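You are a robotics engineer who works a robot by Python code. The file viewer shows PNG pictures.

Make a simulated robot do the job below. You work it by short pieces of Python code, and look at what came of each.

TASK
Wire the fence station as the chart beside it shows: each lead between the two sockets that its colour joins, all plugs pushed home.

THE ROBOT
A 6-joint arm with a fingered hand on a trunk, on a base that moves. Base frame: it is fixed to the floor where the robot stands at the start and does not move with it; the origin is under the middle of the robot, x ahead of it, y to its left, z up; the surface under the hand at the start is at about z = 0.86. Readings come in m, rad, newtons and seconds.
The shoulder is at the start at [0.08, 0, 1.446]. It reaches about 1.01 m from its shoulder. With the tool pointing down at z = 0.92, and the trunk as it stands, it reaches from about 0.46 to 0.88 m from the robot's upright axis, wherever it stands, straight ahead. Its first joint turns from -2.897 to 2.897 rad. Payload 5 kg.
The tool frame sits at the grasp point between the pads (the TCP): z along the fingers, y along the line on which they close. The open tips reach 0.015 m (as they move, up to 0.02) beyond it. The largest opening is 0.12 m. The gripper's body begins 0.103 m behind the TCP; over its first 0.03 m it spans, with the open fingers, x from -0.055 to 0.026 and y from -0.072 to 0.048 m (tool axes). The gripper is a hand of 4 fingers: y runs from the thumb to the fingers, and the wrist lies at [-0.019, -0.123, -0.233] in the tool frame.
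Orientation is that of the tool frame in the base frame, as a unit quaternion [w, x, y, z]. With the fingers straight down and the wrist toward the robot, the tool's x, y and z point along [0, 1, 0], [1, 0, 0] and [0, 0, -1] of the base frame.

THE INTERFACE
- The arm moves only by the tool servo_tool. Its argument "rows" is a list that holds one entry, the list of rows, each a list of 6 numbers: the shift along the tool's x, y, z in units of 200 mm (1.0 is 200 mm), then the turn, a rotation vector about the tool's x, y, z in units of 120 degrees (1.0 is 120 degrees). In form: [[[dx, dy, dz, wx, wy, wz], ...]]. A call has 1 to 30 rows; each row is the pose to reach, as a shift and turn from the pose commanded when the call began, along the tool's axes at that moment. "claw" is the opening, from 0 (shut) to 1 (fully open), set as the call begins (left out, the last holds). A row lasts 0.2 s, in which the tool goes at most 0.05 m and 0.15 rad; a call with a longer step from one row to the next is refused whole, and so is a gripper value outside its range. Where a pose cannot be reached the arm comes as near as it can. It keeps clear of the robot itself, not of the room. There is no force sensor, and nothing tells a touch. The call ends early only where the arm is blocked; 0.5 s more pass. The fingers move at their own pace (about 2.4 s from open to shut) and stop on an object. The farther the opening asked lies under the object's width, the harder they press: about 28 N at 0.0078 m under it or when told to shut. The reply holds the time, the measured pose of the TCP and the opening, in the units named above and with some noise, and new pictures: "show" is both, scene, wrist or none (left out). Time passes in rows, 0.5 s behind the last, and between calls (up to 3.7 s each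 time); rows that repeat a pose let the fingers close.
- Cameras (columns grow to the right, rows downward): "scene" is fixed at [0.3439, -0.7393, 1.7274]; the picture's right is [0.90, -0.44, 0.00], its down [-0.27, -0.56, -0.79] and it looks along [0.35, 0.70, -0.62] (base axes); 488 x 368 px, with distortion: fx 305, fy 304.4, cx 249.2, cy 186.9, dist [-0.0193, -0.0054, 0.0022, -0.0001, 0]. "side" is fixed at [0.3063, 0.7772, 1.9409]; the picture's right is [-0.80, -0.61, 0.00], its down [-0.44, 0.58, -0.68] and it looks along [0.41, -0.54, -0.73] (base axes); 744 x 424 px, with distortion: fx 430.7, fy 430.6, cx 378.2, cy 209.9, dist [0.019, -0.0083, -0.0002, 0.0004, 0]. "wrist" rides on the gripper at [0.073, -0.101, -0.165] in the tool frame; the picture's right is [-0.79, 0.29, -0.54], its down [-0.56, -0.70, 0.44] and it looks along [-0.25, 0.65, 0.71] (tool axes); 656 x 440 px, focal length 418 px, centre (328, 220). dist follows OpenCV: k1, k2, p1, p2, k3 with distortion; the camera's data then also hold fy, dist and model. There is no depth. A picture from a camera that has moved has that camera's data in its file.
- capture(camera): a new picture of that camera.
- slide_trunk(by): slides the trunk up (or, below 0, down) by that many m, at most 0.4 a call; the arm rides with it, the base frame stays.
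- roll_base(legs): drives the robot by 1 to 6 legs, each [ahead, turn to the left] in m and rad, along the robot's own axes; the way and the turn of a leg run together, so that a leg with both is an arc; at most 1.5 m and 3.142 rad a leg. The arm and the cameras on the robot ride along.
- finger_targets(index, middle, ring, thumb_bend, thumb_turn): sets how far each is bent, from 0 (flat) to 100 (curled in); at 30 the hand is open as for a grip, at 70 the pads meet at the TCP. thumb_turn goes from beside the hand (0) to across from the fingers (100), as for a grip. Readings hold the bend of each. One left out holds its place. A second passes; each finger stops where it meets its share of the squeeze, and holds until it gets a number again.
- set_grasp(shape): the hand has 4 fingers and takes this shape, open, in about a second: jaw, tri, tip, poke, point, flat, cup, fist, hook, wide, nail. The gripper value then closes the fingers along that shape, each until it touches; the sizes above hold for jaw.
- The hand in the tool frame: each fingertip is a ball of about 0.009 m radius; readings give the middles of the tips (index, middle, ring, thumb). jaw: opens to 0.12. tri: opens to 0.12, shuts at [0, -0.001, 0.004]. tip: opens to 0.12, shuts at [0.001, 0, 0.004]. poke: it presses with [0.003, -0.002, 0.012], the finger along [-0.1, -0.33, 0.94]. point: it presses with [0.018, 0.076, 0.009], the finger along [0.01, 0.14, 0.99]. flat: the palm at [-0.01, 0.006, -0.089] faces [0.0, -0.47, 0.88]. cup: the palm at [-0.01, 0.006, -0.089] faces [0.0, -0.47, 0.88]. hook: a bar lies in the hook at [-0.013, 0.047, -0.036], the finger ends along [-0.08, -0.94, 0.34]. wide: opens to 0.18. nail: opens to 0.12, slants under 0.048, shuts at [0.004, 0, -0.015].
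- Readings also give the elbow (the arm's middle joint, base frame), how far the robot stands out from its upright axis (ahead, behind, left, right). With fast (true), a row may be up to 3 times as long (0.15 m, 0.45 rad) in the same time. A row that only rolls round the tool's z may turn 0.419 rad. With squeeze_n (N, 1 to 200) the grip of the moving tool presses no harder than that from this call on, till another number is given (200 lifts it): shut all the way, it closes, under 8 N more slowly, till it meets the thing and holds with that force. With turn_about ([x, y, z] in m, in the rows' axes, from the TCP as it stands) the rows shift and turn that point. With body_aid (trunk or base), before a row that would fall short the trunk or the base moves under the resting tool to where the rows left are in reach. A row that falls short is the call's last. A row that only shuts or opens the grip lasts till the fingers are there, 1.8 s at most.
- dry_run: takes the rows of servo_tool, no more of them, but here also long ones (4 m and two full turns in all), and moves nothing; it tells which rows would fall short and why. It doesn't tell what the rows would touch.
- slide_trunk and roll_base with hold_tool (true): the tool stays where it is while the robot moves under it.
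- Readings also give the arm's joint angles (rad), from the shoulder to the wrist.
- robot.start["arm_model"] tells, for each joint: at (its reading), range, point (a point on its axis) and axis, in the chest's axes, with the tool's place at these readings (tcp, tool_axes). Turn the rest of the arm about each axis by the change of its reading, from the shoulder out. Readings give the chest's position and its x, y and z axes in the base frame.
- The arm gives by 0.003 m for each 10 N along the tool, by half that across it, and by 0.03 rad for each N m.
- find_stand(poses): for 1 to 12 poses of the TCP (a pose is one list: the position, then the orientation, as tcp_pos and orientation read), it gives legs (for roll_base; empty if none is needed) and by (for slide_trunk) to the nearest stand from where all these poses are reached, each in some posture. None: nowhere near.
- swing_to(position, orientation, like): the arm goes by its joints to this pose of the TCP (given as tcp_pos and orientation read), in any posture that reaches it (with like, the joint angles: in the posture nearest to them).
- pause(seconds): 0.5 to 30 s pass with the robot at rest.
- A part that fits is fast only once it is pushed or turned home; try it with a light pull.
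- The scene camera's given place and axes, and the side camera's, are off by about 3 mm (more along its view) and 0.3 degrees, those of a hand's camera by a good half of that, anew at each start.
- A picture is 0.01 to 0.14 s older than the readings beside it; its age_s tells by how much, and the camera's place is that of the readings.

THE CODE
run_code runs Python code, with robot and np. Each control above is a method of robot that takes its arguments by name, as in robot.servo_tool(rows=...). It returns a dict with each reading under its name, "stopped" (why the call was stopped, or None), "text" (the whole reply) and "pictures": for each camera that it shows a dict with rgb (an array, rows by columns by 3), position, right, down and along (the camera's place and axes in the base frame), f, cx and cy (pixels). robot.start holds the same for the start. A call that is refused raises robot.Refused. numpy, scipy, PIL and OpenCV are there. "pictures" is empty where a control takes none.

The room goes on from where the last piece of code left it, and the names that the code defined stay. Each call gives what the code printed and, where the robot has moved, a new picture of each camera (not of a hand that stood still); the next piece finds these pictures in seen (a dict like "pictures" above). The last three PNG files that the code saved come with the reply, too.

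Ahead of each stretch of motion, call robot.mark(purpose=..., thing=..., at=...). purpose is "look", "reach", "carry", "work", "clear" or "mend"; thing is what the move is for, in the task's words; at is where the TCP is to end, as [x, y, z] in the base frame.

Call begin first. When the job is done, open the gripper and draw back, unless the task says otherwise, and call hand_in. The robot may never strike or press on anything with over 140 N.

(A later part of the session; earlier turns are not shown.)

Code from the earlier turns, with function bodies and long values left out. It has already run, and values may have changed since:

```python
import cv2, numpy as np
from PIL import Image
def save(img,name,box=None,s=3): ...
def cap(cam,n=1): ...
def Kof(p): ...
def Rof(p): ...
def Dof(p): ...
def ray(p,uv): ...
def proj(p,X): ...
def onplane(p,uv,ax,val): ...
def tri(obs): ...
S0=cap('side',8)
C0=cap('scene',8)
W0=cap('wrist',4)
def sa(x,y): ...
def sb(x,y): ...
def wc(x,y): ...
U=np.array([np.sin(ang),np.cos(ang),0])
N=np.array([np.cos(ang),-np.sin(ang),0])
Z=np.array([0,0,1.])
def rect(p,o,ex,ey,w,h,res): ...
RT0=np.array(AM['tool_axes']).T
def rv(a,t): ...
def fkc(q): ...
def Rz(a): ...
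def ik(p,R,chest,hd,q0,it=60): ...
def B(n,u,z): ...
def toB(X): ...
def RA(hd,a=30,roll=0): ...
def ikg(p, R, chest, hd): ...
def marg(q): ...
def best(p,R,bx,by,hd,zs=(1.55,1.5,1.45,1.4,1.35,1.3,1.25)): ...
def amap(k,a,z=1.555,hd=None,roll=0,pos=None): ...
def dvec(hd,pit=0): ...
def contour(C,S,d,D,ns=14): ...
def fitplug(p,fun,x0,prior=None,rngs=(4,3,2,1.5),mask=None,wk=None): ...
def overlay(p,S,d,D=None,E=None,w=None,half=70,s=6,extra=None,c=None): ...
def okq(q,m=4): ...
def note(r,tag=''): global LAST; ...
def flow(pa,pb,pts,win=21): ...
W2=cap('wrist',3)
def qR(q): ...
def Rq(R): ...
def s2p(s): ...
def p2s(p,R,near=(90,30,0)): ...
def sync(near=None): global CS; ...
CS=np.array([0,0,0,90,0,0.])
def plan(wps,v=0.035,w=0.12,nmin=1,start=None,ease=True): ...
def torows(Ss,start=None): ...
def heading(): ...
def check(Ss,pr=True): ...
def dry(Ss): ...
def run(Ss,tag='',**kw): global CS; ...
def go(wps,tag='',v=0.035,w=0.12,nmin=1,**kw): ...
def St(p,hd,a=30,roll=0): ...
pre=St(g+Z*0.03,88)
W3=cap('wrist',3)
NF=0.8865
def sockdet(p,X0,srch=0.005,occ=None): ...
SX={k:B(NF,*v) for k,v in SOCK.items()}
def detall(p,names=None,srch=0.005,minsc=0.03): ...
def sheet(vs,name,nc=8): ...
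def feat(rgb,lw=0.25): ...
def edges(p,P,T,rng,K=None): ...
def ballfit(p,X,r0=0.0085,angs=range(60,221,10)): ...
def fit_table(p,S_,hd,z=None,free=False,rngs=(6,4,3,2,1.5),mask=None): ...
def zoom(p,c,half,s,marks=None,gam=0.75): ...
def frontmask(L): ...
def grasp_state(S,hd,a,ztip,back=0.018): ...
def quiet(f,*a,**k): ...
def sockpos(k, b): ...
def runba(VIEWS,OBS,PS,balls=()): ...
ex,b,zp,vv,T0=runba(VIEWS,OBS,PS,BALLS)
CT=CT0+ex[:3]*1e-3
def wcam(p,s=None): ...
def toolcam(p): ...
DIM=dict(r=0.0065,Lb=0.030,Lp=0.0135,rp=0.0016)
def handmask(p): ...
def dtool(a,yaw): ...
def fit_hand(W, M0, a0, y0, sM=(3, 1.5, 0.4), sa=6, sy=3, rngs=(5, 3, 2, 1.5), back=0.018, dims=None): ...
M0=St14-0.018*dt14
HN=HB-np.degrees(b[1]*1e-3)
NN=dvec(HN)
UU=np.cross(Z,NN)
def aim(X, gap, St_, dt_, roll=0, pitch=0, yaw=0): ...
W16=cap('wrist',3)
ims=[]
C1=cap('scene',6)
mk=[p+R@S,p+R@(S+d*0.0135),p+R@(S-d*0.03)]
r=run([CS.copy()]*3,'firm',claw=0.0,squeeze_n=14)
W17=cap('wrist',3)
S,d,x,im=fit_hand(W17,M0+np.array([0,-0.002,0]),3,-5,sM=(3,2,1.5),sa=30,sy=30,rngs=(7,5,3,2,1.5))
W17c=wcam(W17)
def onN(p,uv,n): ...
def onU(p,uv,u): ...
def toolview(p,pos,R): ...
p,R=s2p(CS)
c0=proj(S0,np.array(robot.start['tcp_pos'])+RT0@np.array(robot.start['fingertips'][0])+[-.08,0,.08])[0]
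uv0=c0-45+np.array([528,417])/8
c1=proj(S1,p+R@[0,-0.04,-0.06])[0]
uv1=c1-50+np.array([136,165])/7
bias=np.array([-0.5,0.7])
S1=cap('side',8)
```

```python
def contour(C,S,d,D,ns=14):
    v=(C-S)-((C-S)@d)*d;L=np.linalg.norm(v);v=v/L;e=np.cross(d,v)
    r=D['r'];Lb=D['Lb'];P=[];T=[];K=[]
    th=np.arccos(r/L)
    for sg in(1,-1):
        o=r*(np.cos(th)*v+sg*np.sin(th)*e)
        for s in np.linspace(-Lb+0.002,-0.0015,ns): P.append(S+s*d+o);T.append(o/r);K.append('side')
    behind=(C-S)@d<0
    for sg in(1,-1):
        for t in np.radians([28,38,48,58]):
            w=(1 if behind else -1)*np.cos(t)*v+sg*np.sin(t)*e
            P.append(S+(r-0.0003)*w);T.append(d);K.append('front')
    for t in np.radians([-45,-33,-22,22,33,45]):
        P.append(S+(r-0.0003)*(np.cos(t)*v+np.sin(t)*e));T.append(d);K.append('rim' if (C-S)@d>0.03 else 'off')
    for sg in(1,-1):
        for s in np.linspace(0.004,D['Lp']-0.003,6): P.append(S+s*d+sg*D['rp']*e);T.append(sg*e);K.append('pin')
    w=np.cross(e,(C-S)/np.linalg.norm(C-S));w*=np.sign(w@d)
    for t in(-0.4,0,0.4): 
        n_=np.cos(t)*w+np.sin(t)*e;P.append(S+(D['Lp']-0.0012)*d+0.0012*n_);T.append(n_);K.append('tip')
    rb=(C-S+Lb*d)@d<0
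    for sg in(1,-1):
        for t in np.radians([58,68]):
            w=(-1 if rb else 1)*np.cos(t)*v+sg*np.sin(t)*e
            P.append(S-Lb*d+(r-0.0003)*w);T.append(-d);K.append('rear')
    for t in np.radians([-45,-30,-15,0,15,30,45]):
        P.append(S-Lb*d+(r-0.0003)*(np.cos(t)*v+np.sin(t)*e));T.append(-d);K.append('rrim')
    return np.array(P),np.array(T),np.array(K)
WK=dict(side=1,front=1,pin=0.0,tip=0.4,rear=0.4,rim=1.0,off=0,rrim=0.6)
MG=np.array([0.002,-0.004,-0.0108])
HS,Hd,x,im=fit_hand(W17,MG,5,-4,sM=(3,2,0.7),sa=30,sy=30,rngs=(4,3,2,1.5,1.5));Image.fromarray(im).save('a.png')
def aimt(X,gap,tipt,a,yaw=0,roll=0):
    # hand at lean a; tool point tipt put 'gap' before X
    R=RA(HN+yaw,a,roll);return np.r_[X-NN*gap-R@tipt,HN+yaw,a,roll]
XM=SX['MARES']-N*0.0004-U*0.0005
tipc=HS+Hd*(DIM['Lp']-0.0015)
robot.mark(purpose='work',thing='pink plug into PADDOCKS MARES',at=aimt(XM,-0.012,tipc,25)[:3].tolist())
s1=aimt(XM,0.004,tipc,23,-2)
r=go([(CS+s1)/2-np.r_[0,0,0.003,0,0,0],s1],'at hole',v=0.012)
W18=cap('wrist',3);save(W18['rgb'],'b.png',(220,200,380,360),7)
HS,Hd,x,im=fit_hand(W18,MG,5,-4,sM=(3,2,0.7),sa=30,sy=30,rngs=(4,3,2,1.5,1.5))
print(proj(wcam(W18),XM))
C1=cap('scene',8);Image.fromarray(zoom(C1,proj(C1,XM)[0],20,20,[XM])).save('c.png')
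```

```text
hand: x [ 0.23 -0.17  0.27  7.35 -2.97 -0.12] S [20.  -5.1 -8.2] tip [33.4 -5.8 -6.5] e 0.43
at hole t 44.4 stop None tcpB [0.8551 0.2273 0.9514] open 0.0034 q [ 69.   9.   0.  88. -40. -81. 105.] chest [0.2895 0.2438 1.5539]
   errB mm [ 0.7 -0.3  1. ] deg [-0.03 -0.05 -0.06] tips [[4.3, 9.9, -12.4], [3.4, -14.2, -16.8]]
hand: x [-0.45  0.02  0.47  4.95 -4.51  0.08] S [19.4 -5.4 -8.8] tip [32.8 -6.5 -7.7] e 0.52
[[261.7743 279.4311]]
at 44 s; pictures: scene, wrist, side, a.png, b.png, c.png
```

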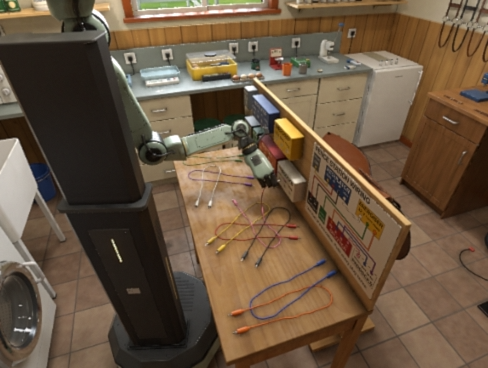

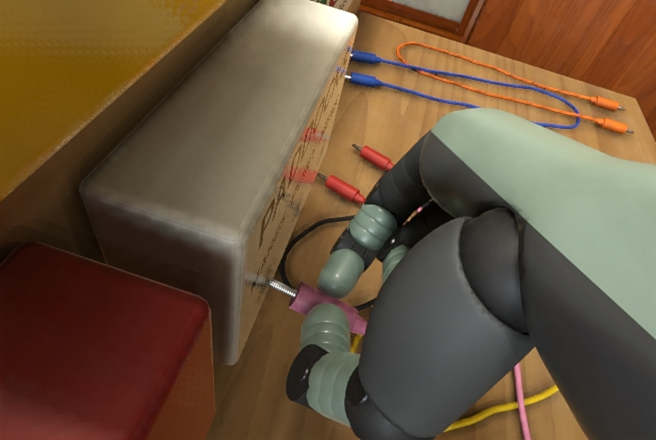

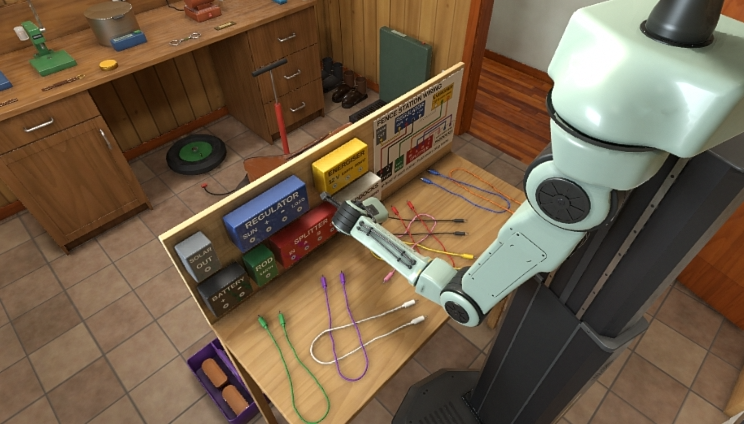

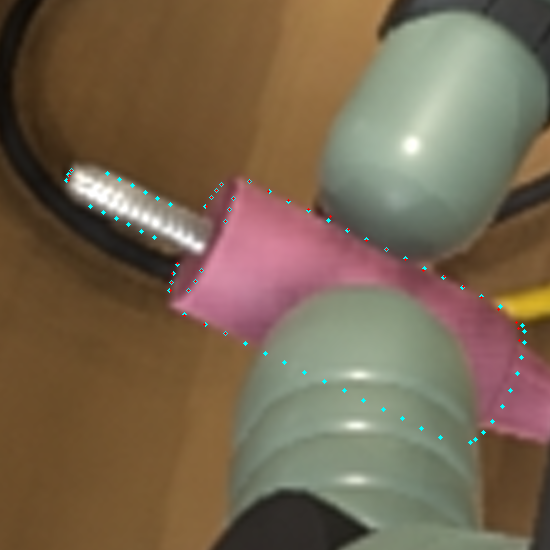

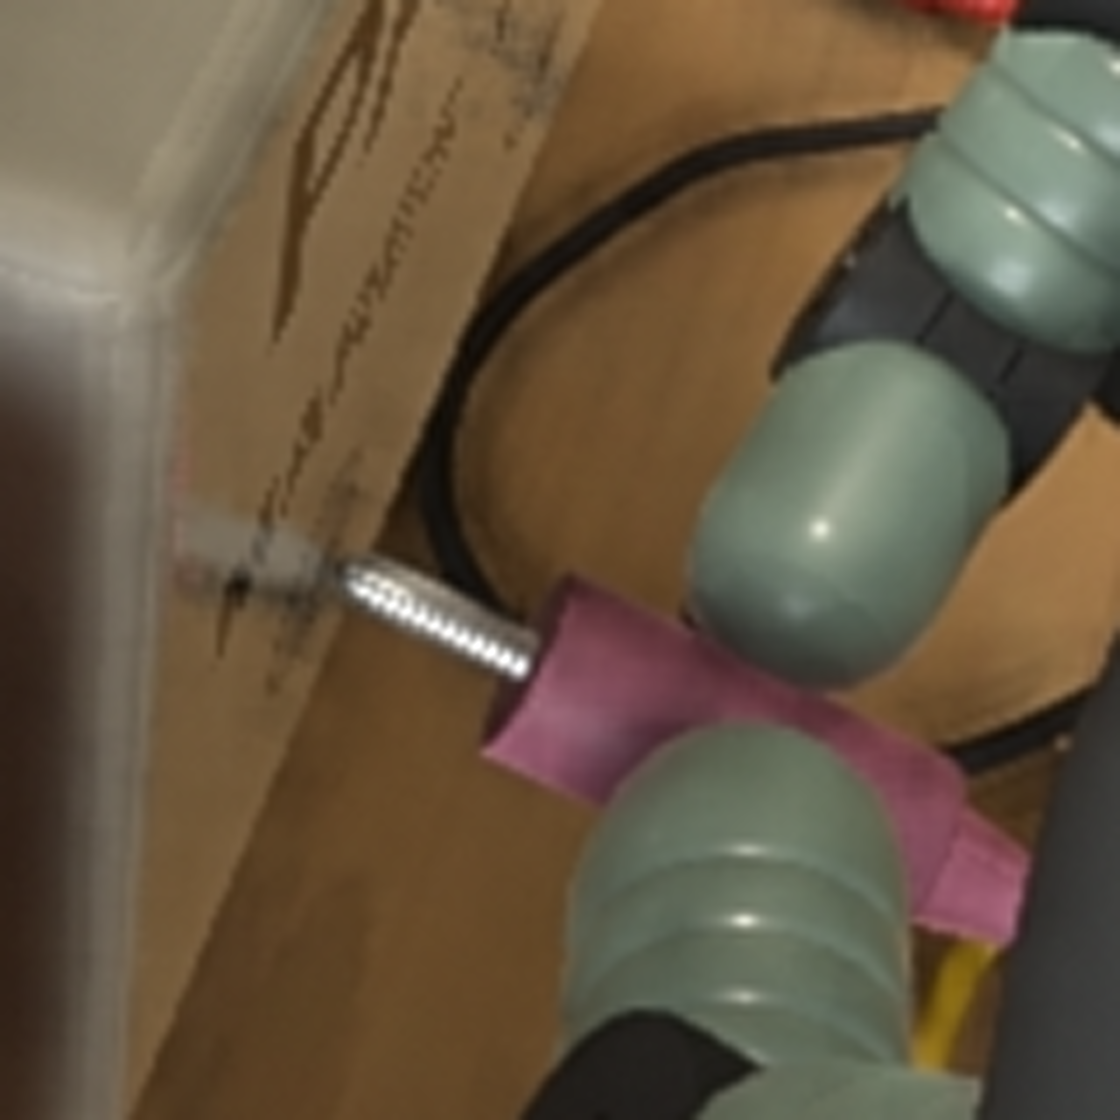

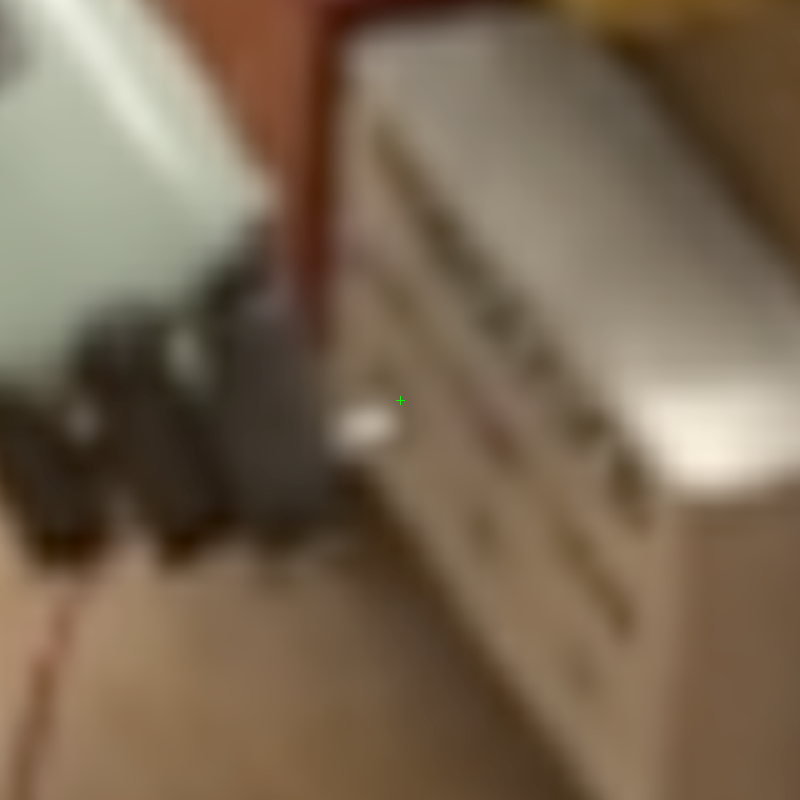

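```python
W18=cap('wrist',10);W18c=wcam(W18)
def lineoff(p,A,Bp,nrm,rng=6,m=15):
    P=np.linspace(A,Bp,m);T=np.tile(nrm,(m,1));E,n_,st=edges(dict(p,lw=0.8),P,T,rng)
    off=((E-proj(p,P))*n_).sum(1);sc=np.linalg.norm(proj(p,P+T*0.001)-proj(p,P),axis=1)
    return np.round(off/sc,2)
for p_ in(W17c,W18c):
    print(lineoff(p_,B(NF,0.26,0.9455),B(NF,0.20,0.9455),-N))
    print('corner BL',proj(p_,B(NF,0.263,0.9455)))
def enh(p,box,s,name,lo=1,hi=99):
    im=p['rgb'][box[1]:box[3],box[0]:box[2]].astype(np.float32);a,b_=np.percentile(im,[lo,hi]);im=np.clip((im-a)/(b_-a)*255,0,255).astype(np.uint8)
    im=cv2.resize(im,None,fx=s,fy=s,interpolation=cv2.INTER_CUBIC)
    return im
im=enh(W18,(245,250,295,310),18,'')
t=np.linspace(0,2*np.pi,40);ring=XM+0.0084*(np.cos(t)[:,None]*U+np.sin(t)[:,None]*Z)
im2=im.copy()
for uv in proj(W18c,np.vstack([ring,XM])): cv2.circle(im2,(int((uv[0]+.5-245)*18),int((uv[1]+.5-250)*18)),2,(0,255,0),-1)
Image.fromarray(np.hstack([im,im2])).save('a.png')
print(W18['position']-W18c['position'],W17['position']-W17c['position'])
```

```text
[0.55 0.64 0.61 0.67 0.61 0.74 0.61 0.74 0.66 0.73 0.74 0.71 0.82 0.73 0.76]
corner BL [[189.6428 353.4827]]
[2.15 2.24 2.3  2.35 2.27 2.27 2.31 2.32 2.31 2.27 1.26 2.46 2.43 2.59 2.59]
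corner BL [[230.6712 363.5888]]
[0.0019 0.0013 0.0009] [0.0002 0.0011 0.0005]
at 44 s; pictures: a.png
```

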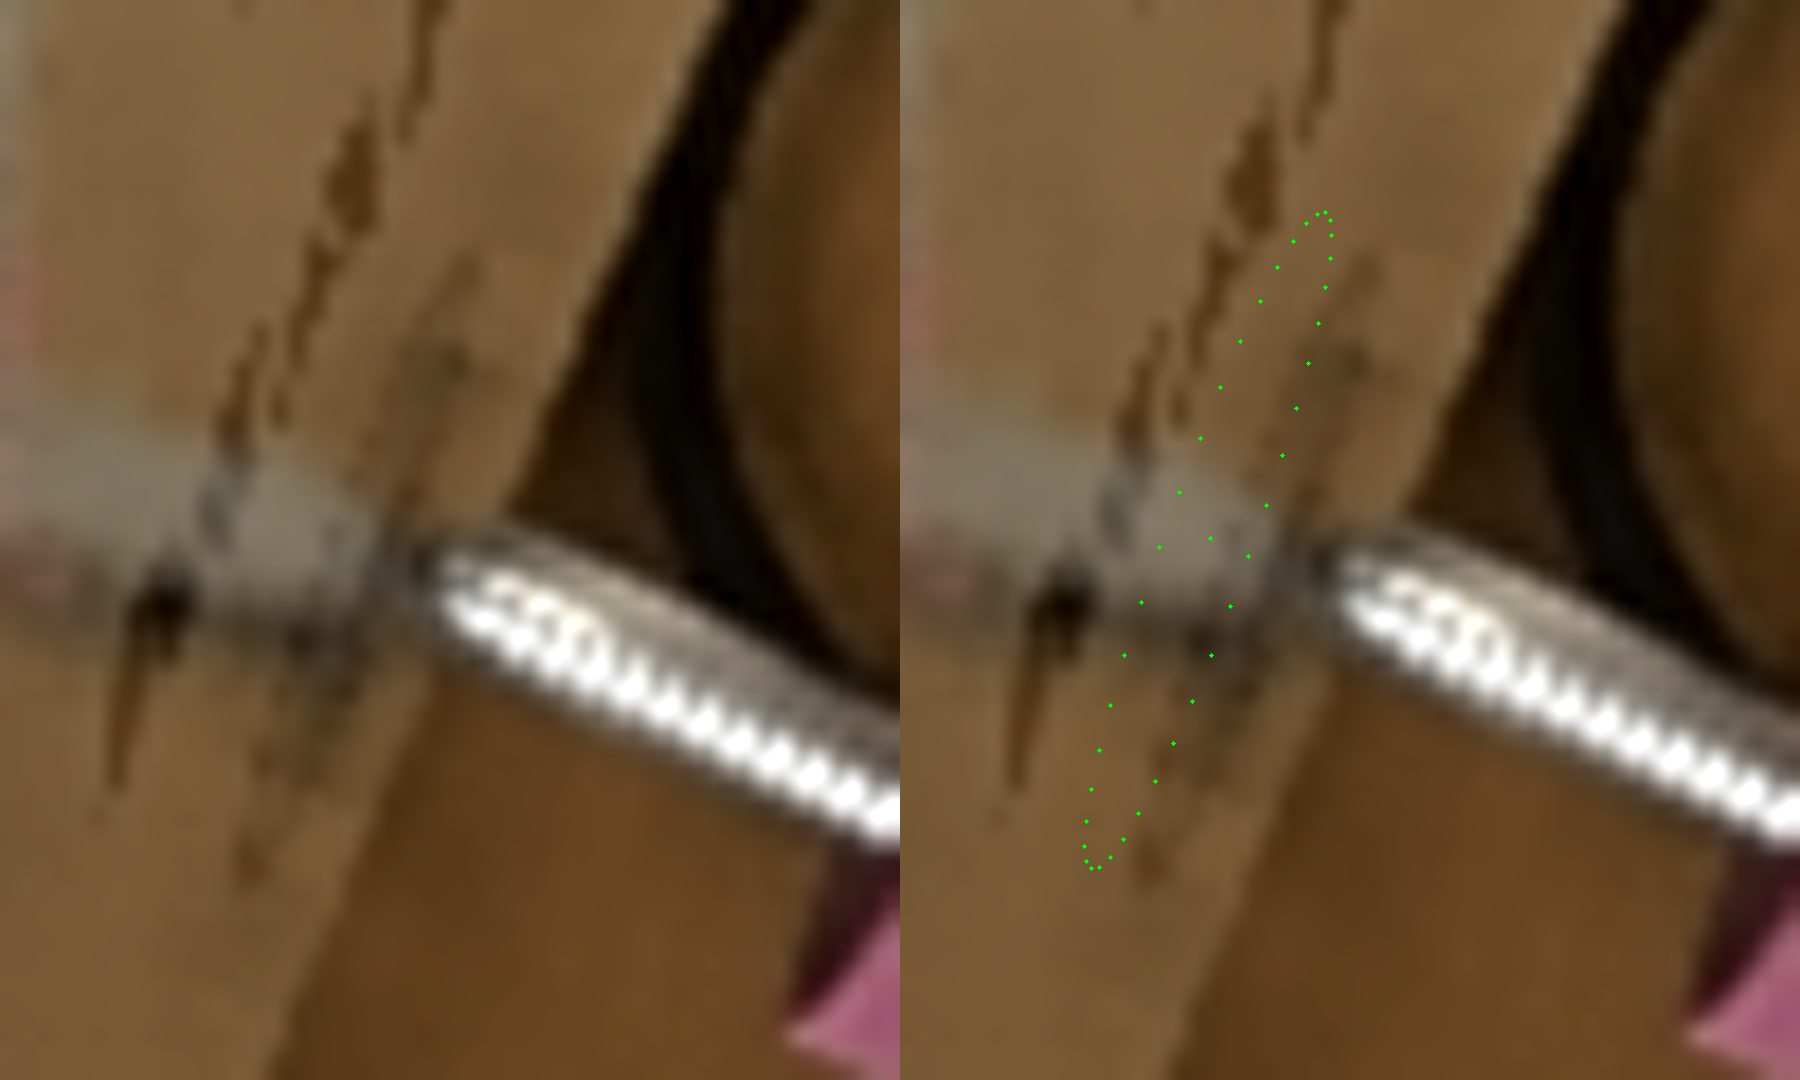

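```python
C1=cap('scene',16);c=proj(C1,XM)[0]
p,R=s2p(CS);tipw=p+R@(HS+Hd*0.0135);Sw=p+R@HS
mk=[SX['MARES'],SX['PONY'],SX['HERD'],SX['C'],SX['B']]
def zoom2(p,c,half,s,marks=None):
    im=zoom(p,c,half,s,None,1.0).astype(np.float32);a,b_=np.percentile(im,[3,90]);im=np.clip((im-a)/(b_-a)*255,0,255).astype(np.uint8)
    if marks is not None:
        for uv in proj(p,marks): cv2.drawMarker(im,(int((uv[0]-c[0]+half)*s),int((uv[1]-c[1]+half)*s)),(0,255,0),cv2.MARKER_CROSS,7,1)
    return im
Image.fromarray(np.hstack([zoom2(C0,c,22,20,mk),zoom2(C1,c,22,20,mk+[tipw,Sw])])).save('a.png')
```

```text
at 44 s; pictures: a.png
```

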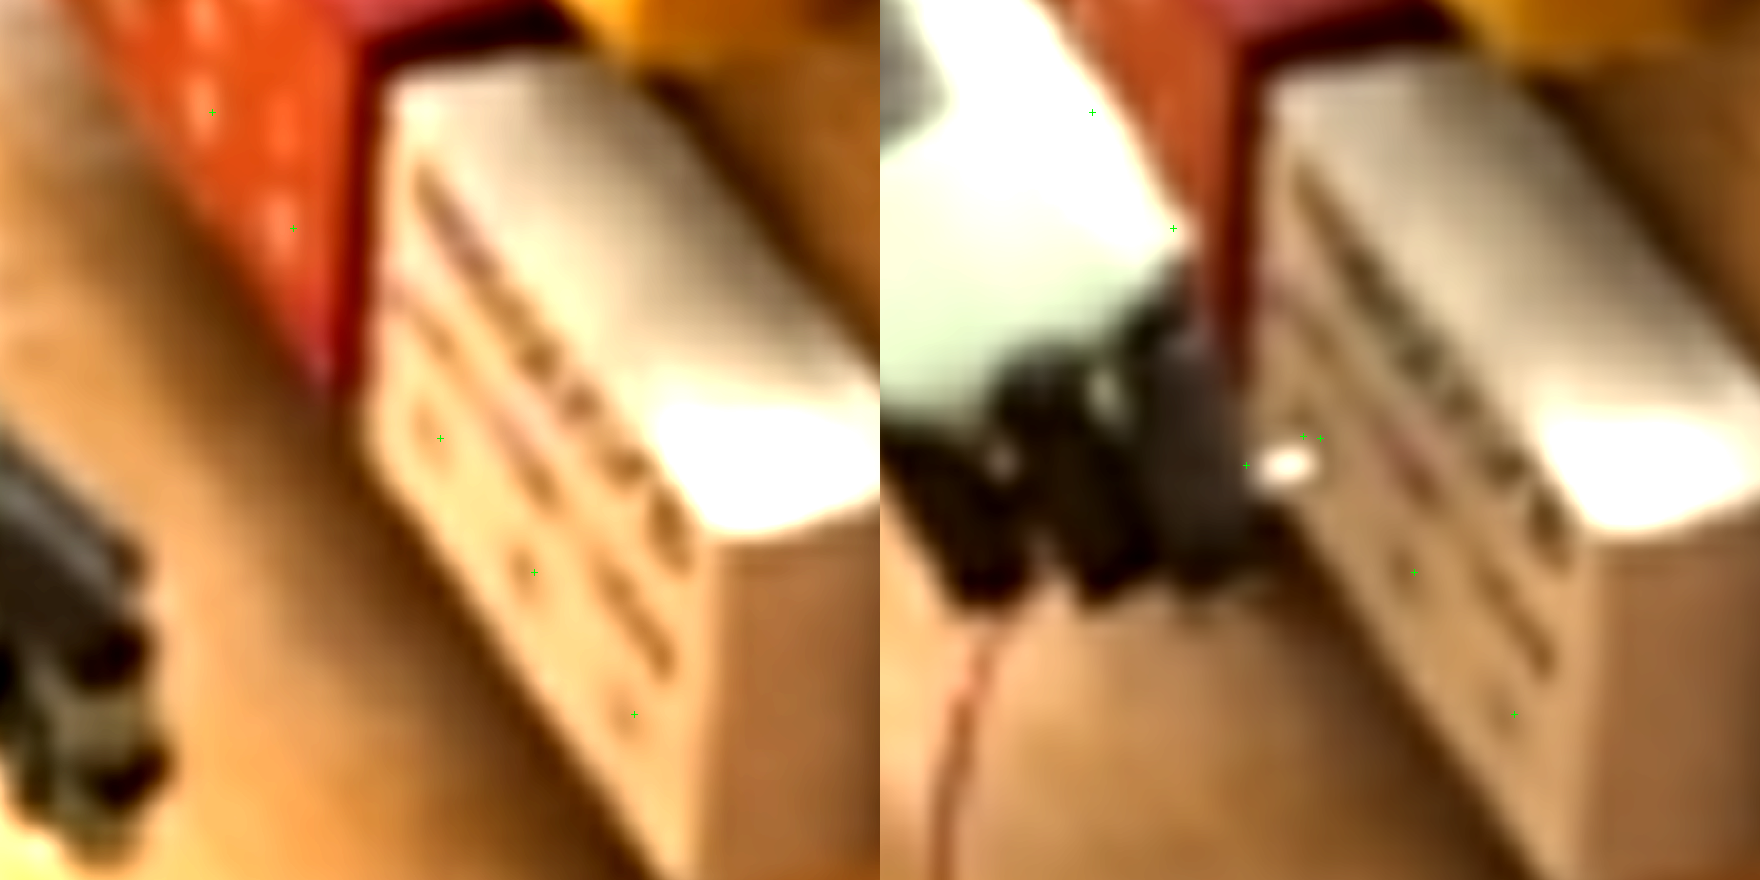

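```python
s=CS.copy();s[:3]+=NN*0.0045+Z*0.0005
r=go([s],'enter',v=0.003)
W19=cap('wrist',4);save(W19['rgb'],'b.png',(220,200,380,360),7)
S,d,x,im=fit_hand(W19,MG,5,-4,sM=(3,2,0.7),sa=30,sy=30,rngs=(4,3,2,1.5,1.5))
print(lineoff(wcam(W19),B(NF,0.26,0.9455),B(NF,0.20,0.9455),-N))
```

```text
enter t 45.7 stop None tcpB [0.8568 0.2272 0.9506] open 0.0039 q [ 69.   9.   0.  87. -40. -81. 106.] chest [0.288  0.245  1.5551]
   errB mm [-2.1 -0.3 -0.3] deg [-0.03 -0.16 -0.06] tips [[5.8, 10.2, -13.9], [3.2, -15.2, -17.3]]
hand: x [-1.36  0.91  1.03  8.19 -3.77 -0.35] S [18.3 -4.3 -7.3] tip [31.7 -5.2 -5.4] e 0.60
[-0.47 -0.36 -0.34 -0.36 -0.3  -0.32 -0.32 -0.25 -0.34 -0.41 -1.93 -0.18  0.35  0.09  0.08]
at 46 s; pictures: scene, wrist, side, b.png
```

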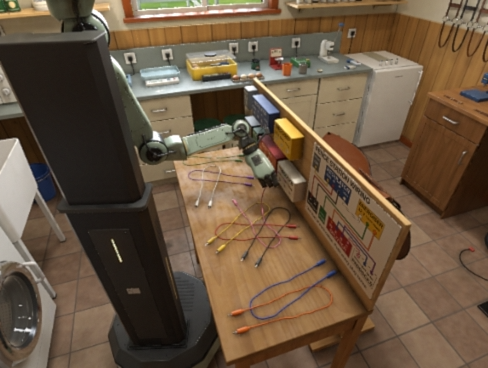

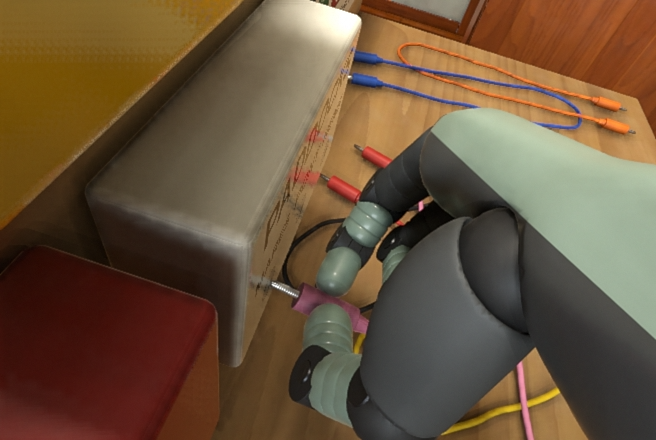

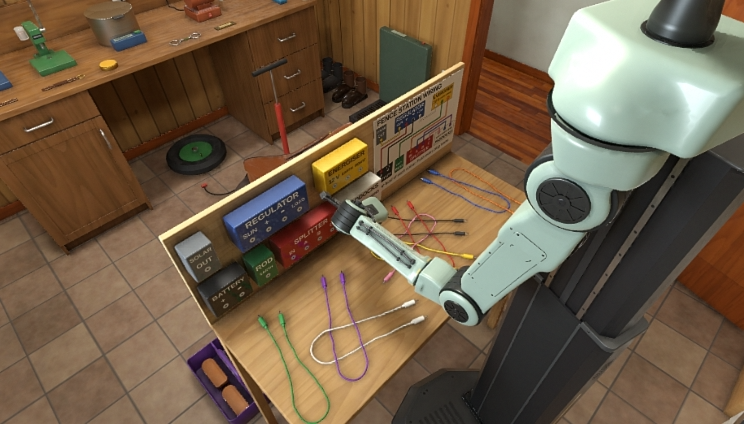

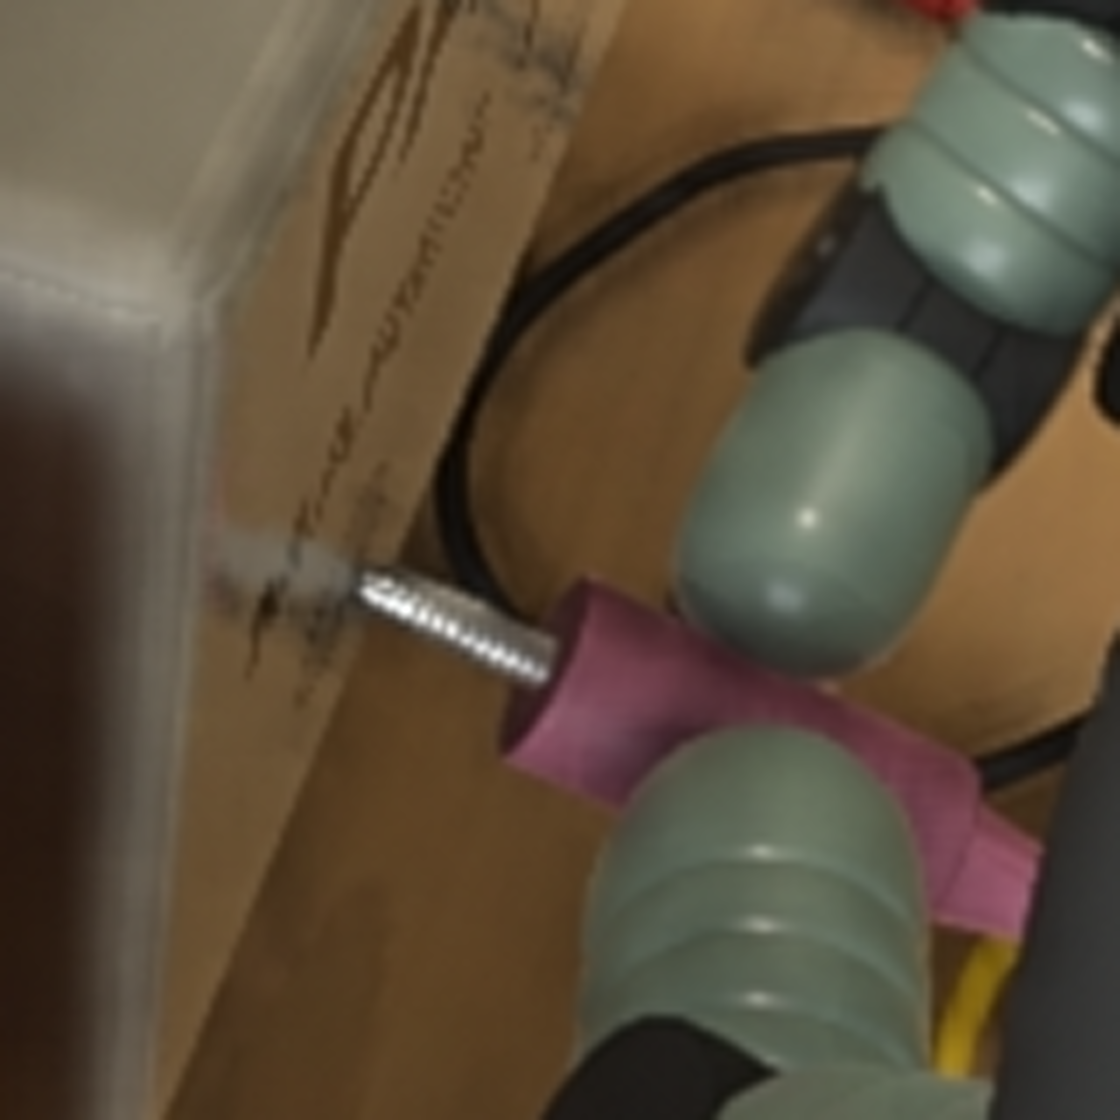

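```python
W19=cap('wrist',12);W19c=wcam(W19)
# frontal texture of the PADDOCKS face from the first picture
W2c=wcam(W2,np.r_[T0[1]+vv[1,:3]*1e-3]);o,_=detall(W2c,['MARES','PONY'])
O_=SX['MARES']+U*0.035+Z*0.075;res=0.0002
tex=rect(W2c,O_,-UU,-Z,0.13,0.102,res);Image.fromarray(tex).save('c.png')
def render(p,box,s,dX=np.zeros(3)):
    gx,gy=np.meshgrid(box[0]-.5+(np.arange((box[2]-box[0])*s)+.5)/s,box[1]-.5+(np.arange((box[3]-box[1])*s)+.5)/s)
    D=np.stack([(gx-p['cx'])/p['f'],(gy-p['cy'])/p['f'],np.ones_like(gx)],-1)@Rof(p);C=p['position']+dX
    t=((O_-C)@NN)/(D@NN);X=C+t[...,None]*D-O_
    return cv2.remap(tex,np.float32(-(X@UU)/res),np.float32(-X[...,2]/res),cv2.INTER_LINEAR)
box=(235,170,315,330)
obs=W19['rgb'][box[1]:box[3],box[0]:box[2]].mean(2).astype(np.float32)
def hp(a): return a-cv2.GaussianBlur(a,(0,0),2.5)
def sim(x):
    im=render(W19c,box,3,(N*x[0]+U*x[1]+Z*x[2])*1e-3).mean(2).astype(np.float32);return cv2.resize(im,(box[2]-box[0],box[3]-box[1]),interpolation=cv2.INTER_AREA)
gx,gy=np.meshgrid(np.arange(box[0],box[2]),np.arange(box[1],box[3]))
poly=proj(W19c,[SX['MARES']+U*a+Z*c for a,c in[(0.024,0.058),(-0.06,0.058),(-0.06,0.012),(0.024,0.012)]])
mask=cv2.fillPoly(np.zeros(obs.shape,np.uint8),[np.int32(poly-box[:2])],1)>0
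def score(x):
    a=hp(sim(x))[mask];b_=hp(obs)[mask];return -(a@b_)/np.linalg.norm(a)/np.linalg.norm(b_)
from scipy.optimize import minimize
bs=min(((score([a,c,0]),a,c) for a in np.arange(-2,2.1,0.4) for c in np.arange(-2,2.1,0.5)));o=minimize(score,[bs[1],bs[2],0.3],method='Nelder-Mead',options=dict(initial_simplex=np.array([bs[1],bs[2],0])+np.r_[np.zeros((1,3)),np.eye(3)*0.4]));print(bs,o.x,o.fun)
dX=(N*o.x[0]+U*o.x[1]+Z*o.x[2])*1e-3
Wf=dict(W19c,position=W19c['position']+dX);print(proj(Wf,SX['MARES']))
bx=(245,250,305,315);im=enh(W19,bx,14,'');im2=im.copy()
for X in [SX['MARES']+0.0084*(np.cos(t)*U+np.sin(t)*Z) for t in np.linspace(0,6.28,40)]+[SX['MARES']+0.0023*(np.cos(t)*U+np.sin(t)*Z) for t in np.linspace(0,6.28,14)]:
    uv=proj(Wf,X)[0];cv2.circle(im2,(int((uv[0]+.5-bx[0])*14),int((uv[1]+.5-bx[1])*14)),2,(0,255,0),-1)
Image.fromarray(np.hstack([im,im2])).save('a.png')
Image.fromarray(np.hstack([cv2.resize(W19['rgb'][box[1]:box[3],box[0]:box[2]],None,fx=6,fy=6,interpolation=cv2.INTER_CUBIC),render(W19c,box,6,dX)])).save('b.png')
for W_ in(W17,W18,W19): fit_hand(W_,MG,3,-5,sM=(3,5,8),sa=30,sy=30,rngs=(4,3,2,1.5,1.5))
```

```text
MARES [324.58  51.93] [-0.  -0.1  0.1] 0.075
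   PONY [370.47  95.24] [ 0.  -0.1 -0. ] 0.076
(np.float32(-0.48144904), np.float64(-0.8000000000000003), np.float64(0.0)) [-0.902   0.1781 -0.0359] -0.5249179601669312
[[268.1984 283.1025]]
hand: x [-0.06  0.5   1.34  7.24 -3.14 -0.07] S [19.7 -4.5 -7.2] tip [33.1 -5.2 -5.5] e 0.43
hand: x [-0.85  0.36  1.06 17.48  2.67 -0.03] S [18.3 -2.8 -4.4] tip [31.1 -2.2 -0.3] e 0.55
hand: x [-2.38  3.15  4.34  8.3  -4.41 -0.2 ] S [17.2 -2.2 -4. ] tip [30.5 -3.3 -2.1] e 0.48
at 46 s; pictures: c.png, a.png, b.png
```

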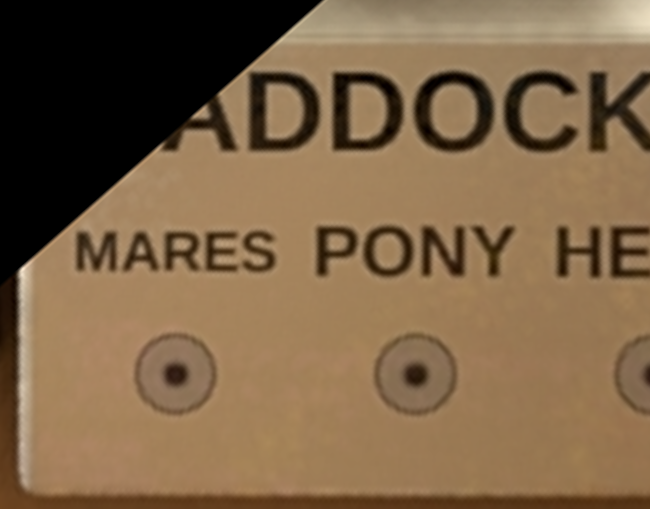

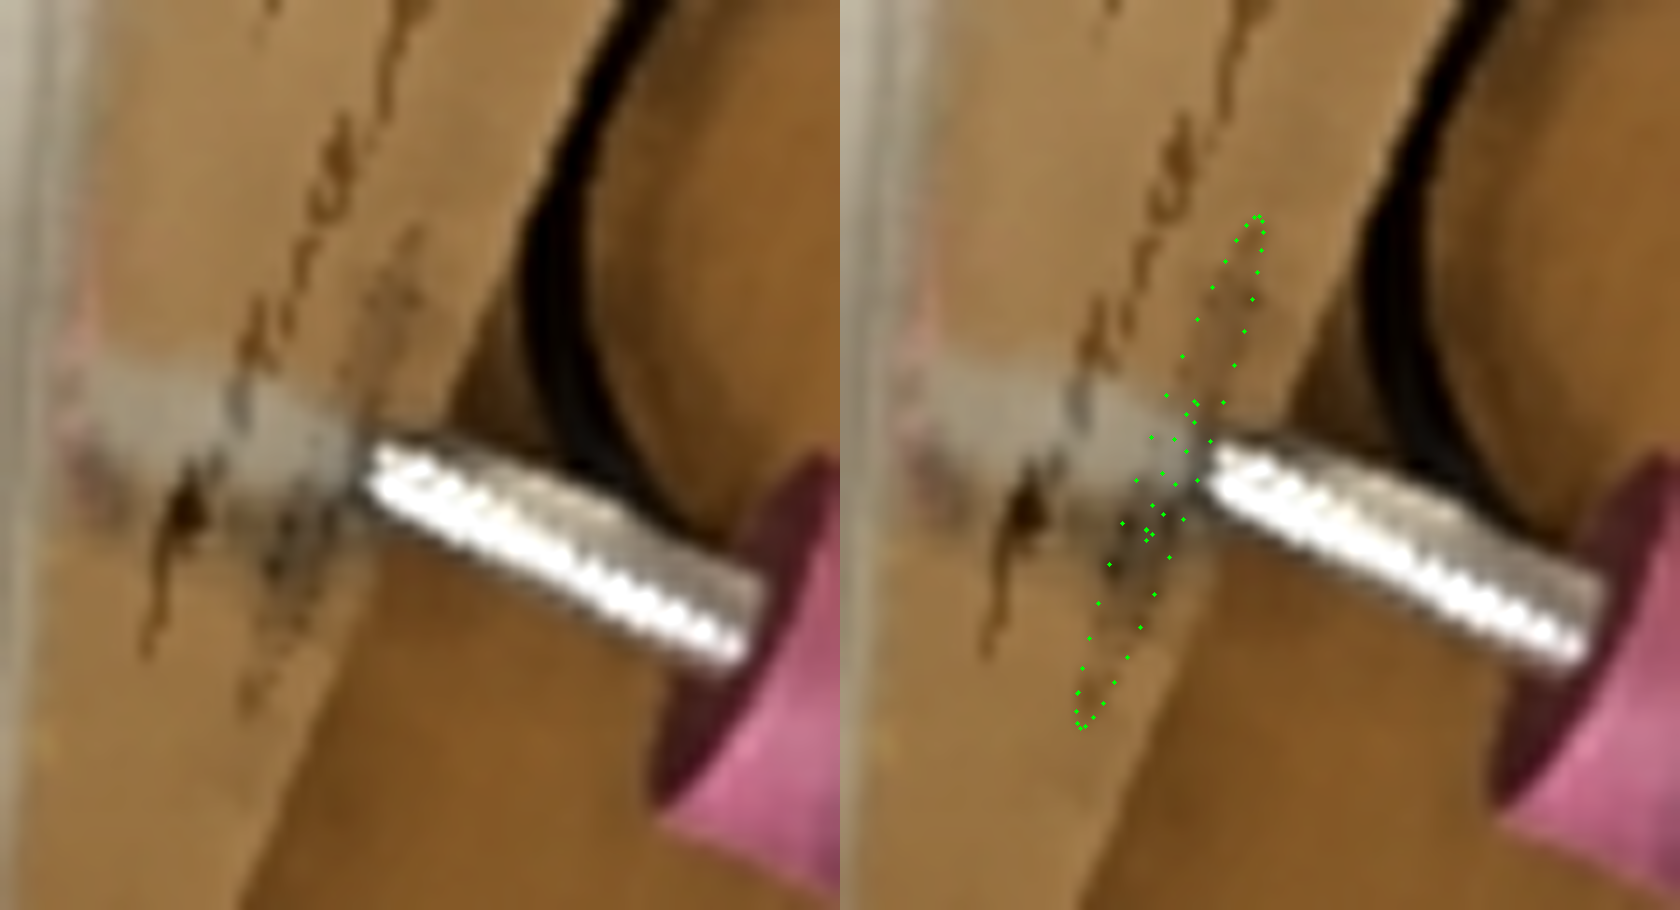

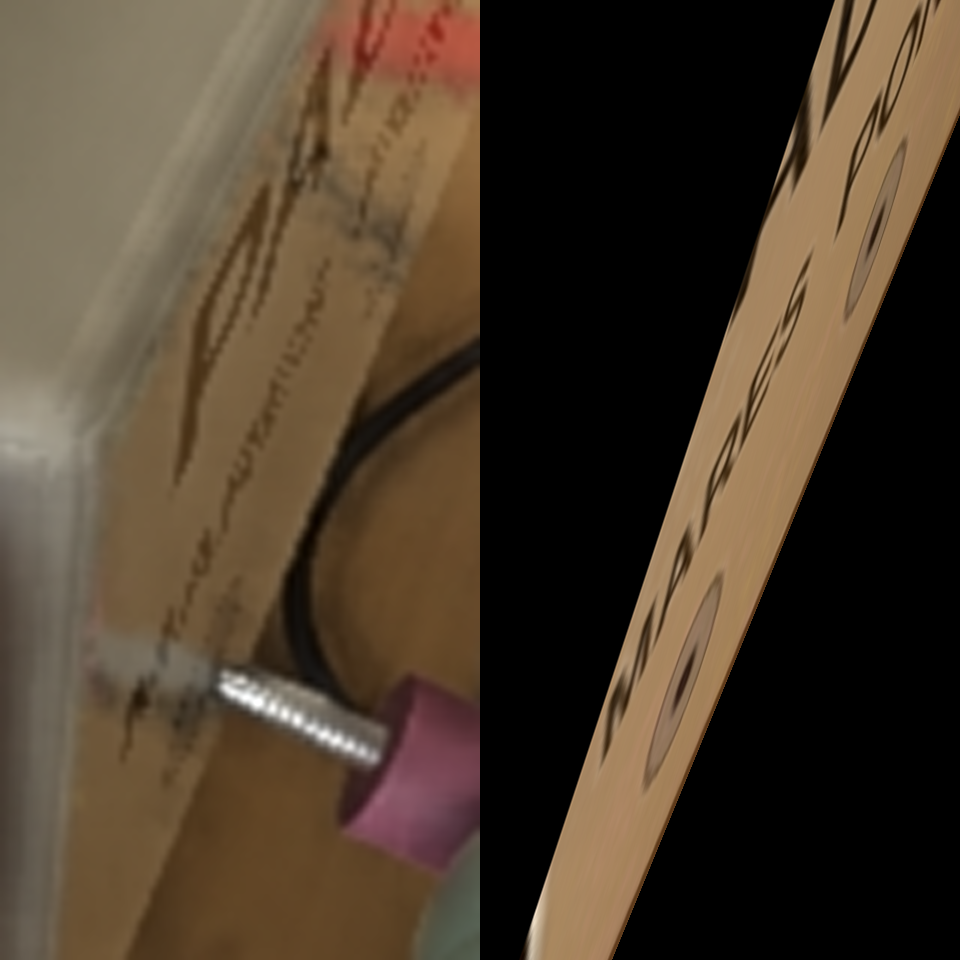

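```python
s=CS.copy();s[:3]+=-NN*0.001+Z*0.004+U*0.0015
r=go([s],'raise',v=0.0015)
W20=cap('wrist',8);save(W20['rgb'],'b.png',(220,200,380,360),7)
Image.fromarray(enh(W20,(245,250,305,315),14,'')).save('a.png')
print(lineoff(wcam(W20),B(NF,0.26,0.9455),B(NF,0.20,0.9455),-N))
C1=cap('scene',12);Image.fromarray(zoom2(C1,proj(C1,XM)[0],22,20,mk)).save('c.png')
```

```text
raise t 46.9 stop None tcpB [0.857  0.229  0.9545] open 0.0046 q [ 69.   9.   0.  88. -40. -81. 105.] chest [0.2882 0.2451 1.5551]
   errB mm [-0.9 -0.1 -0.4] deg [-0.08 -0.03  0.17] tips [[4.3, 9.7, -14.4], [3.7, -15.8, -17.0]]
[ 0.26  0.3   0.32  0.37  0.42  0.34  0.31  0.35  0.32 -1.38 -0.61  0.47  1.22  0.64  0.67]
at 47 s; pictures: scene, wrist, side, b.png, a.png, c.png
```

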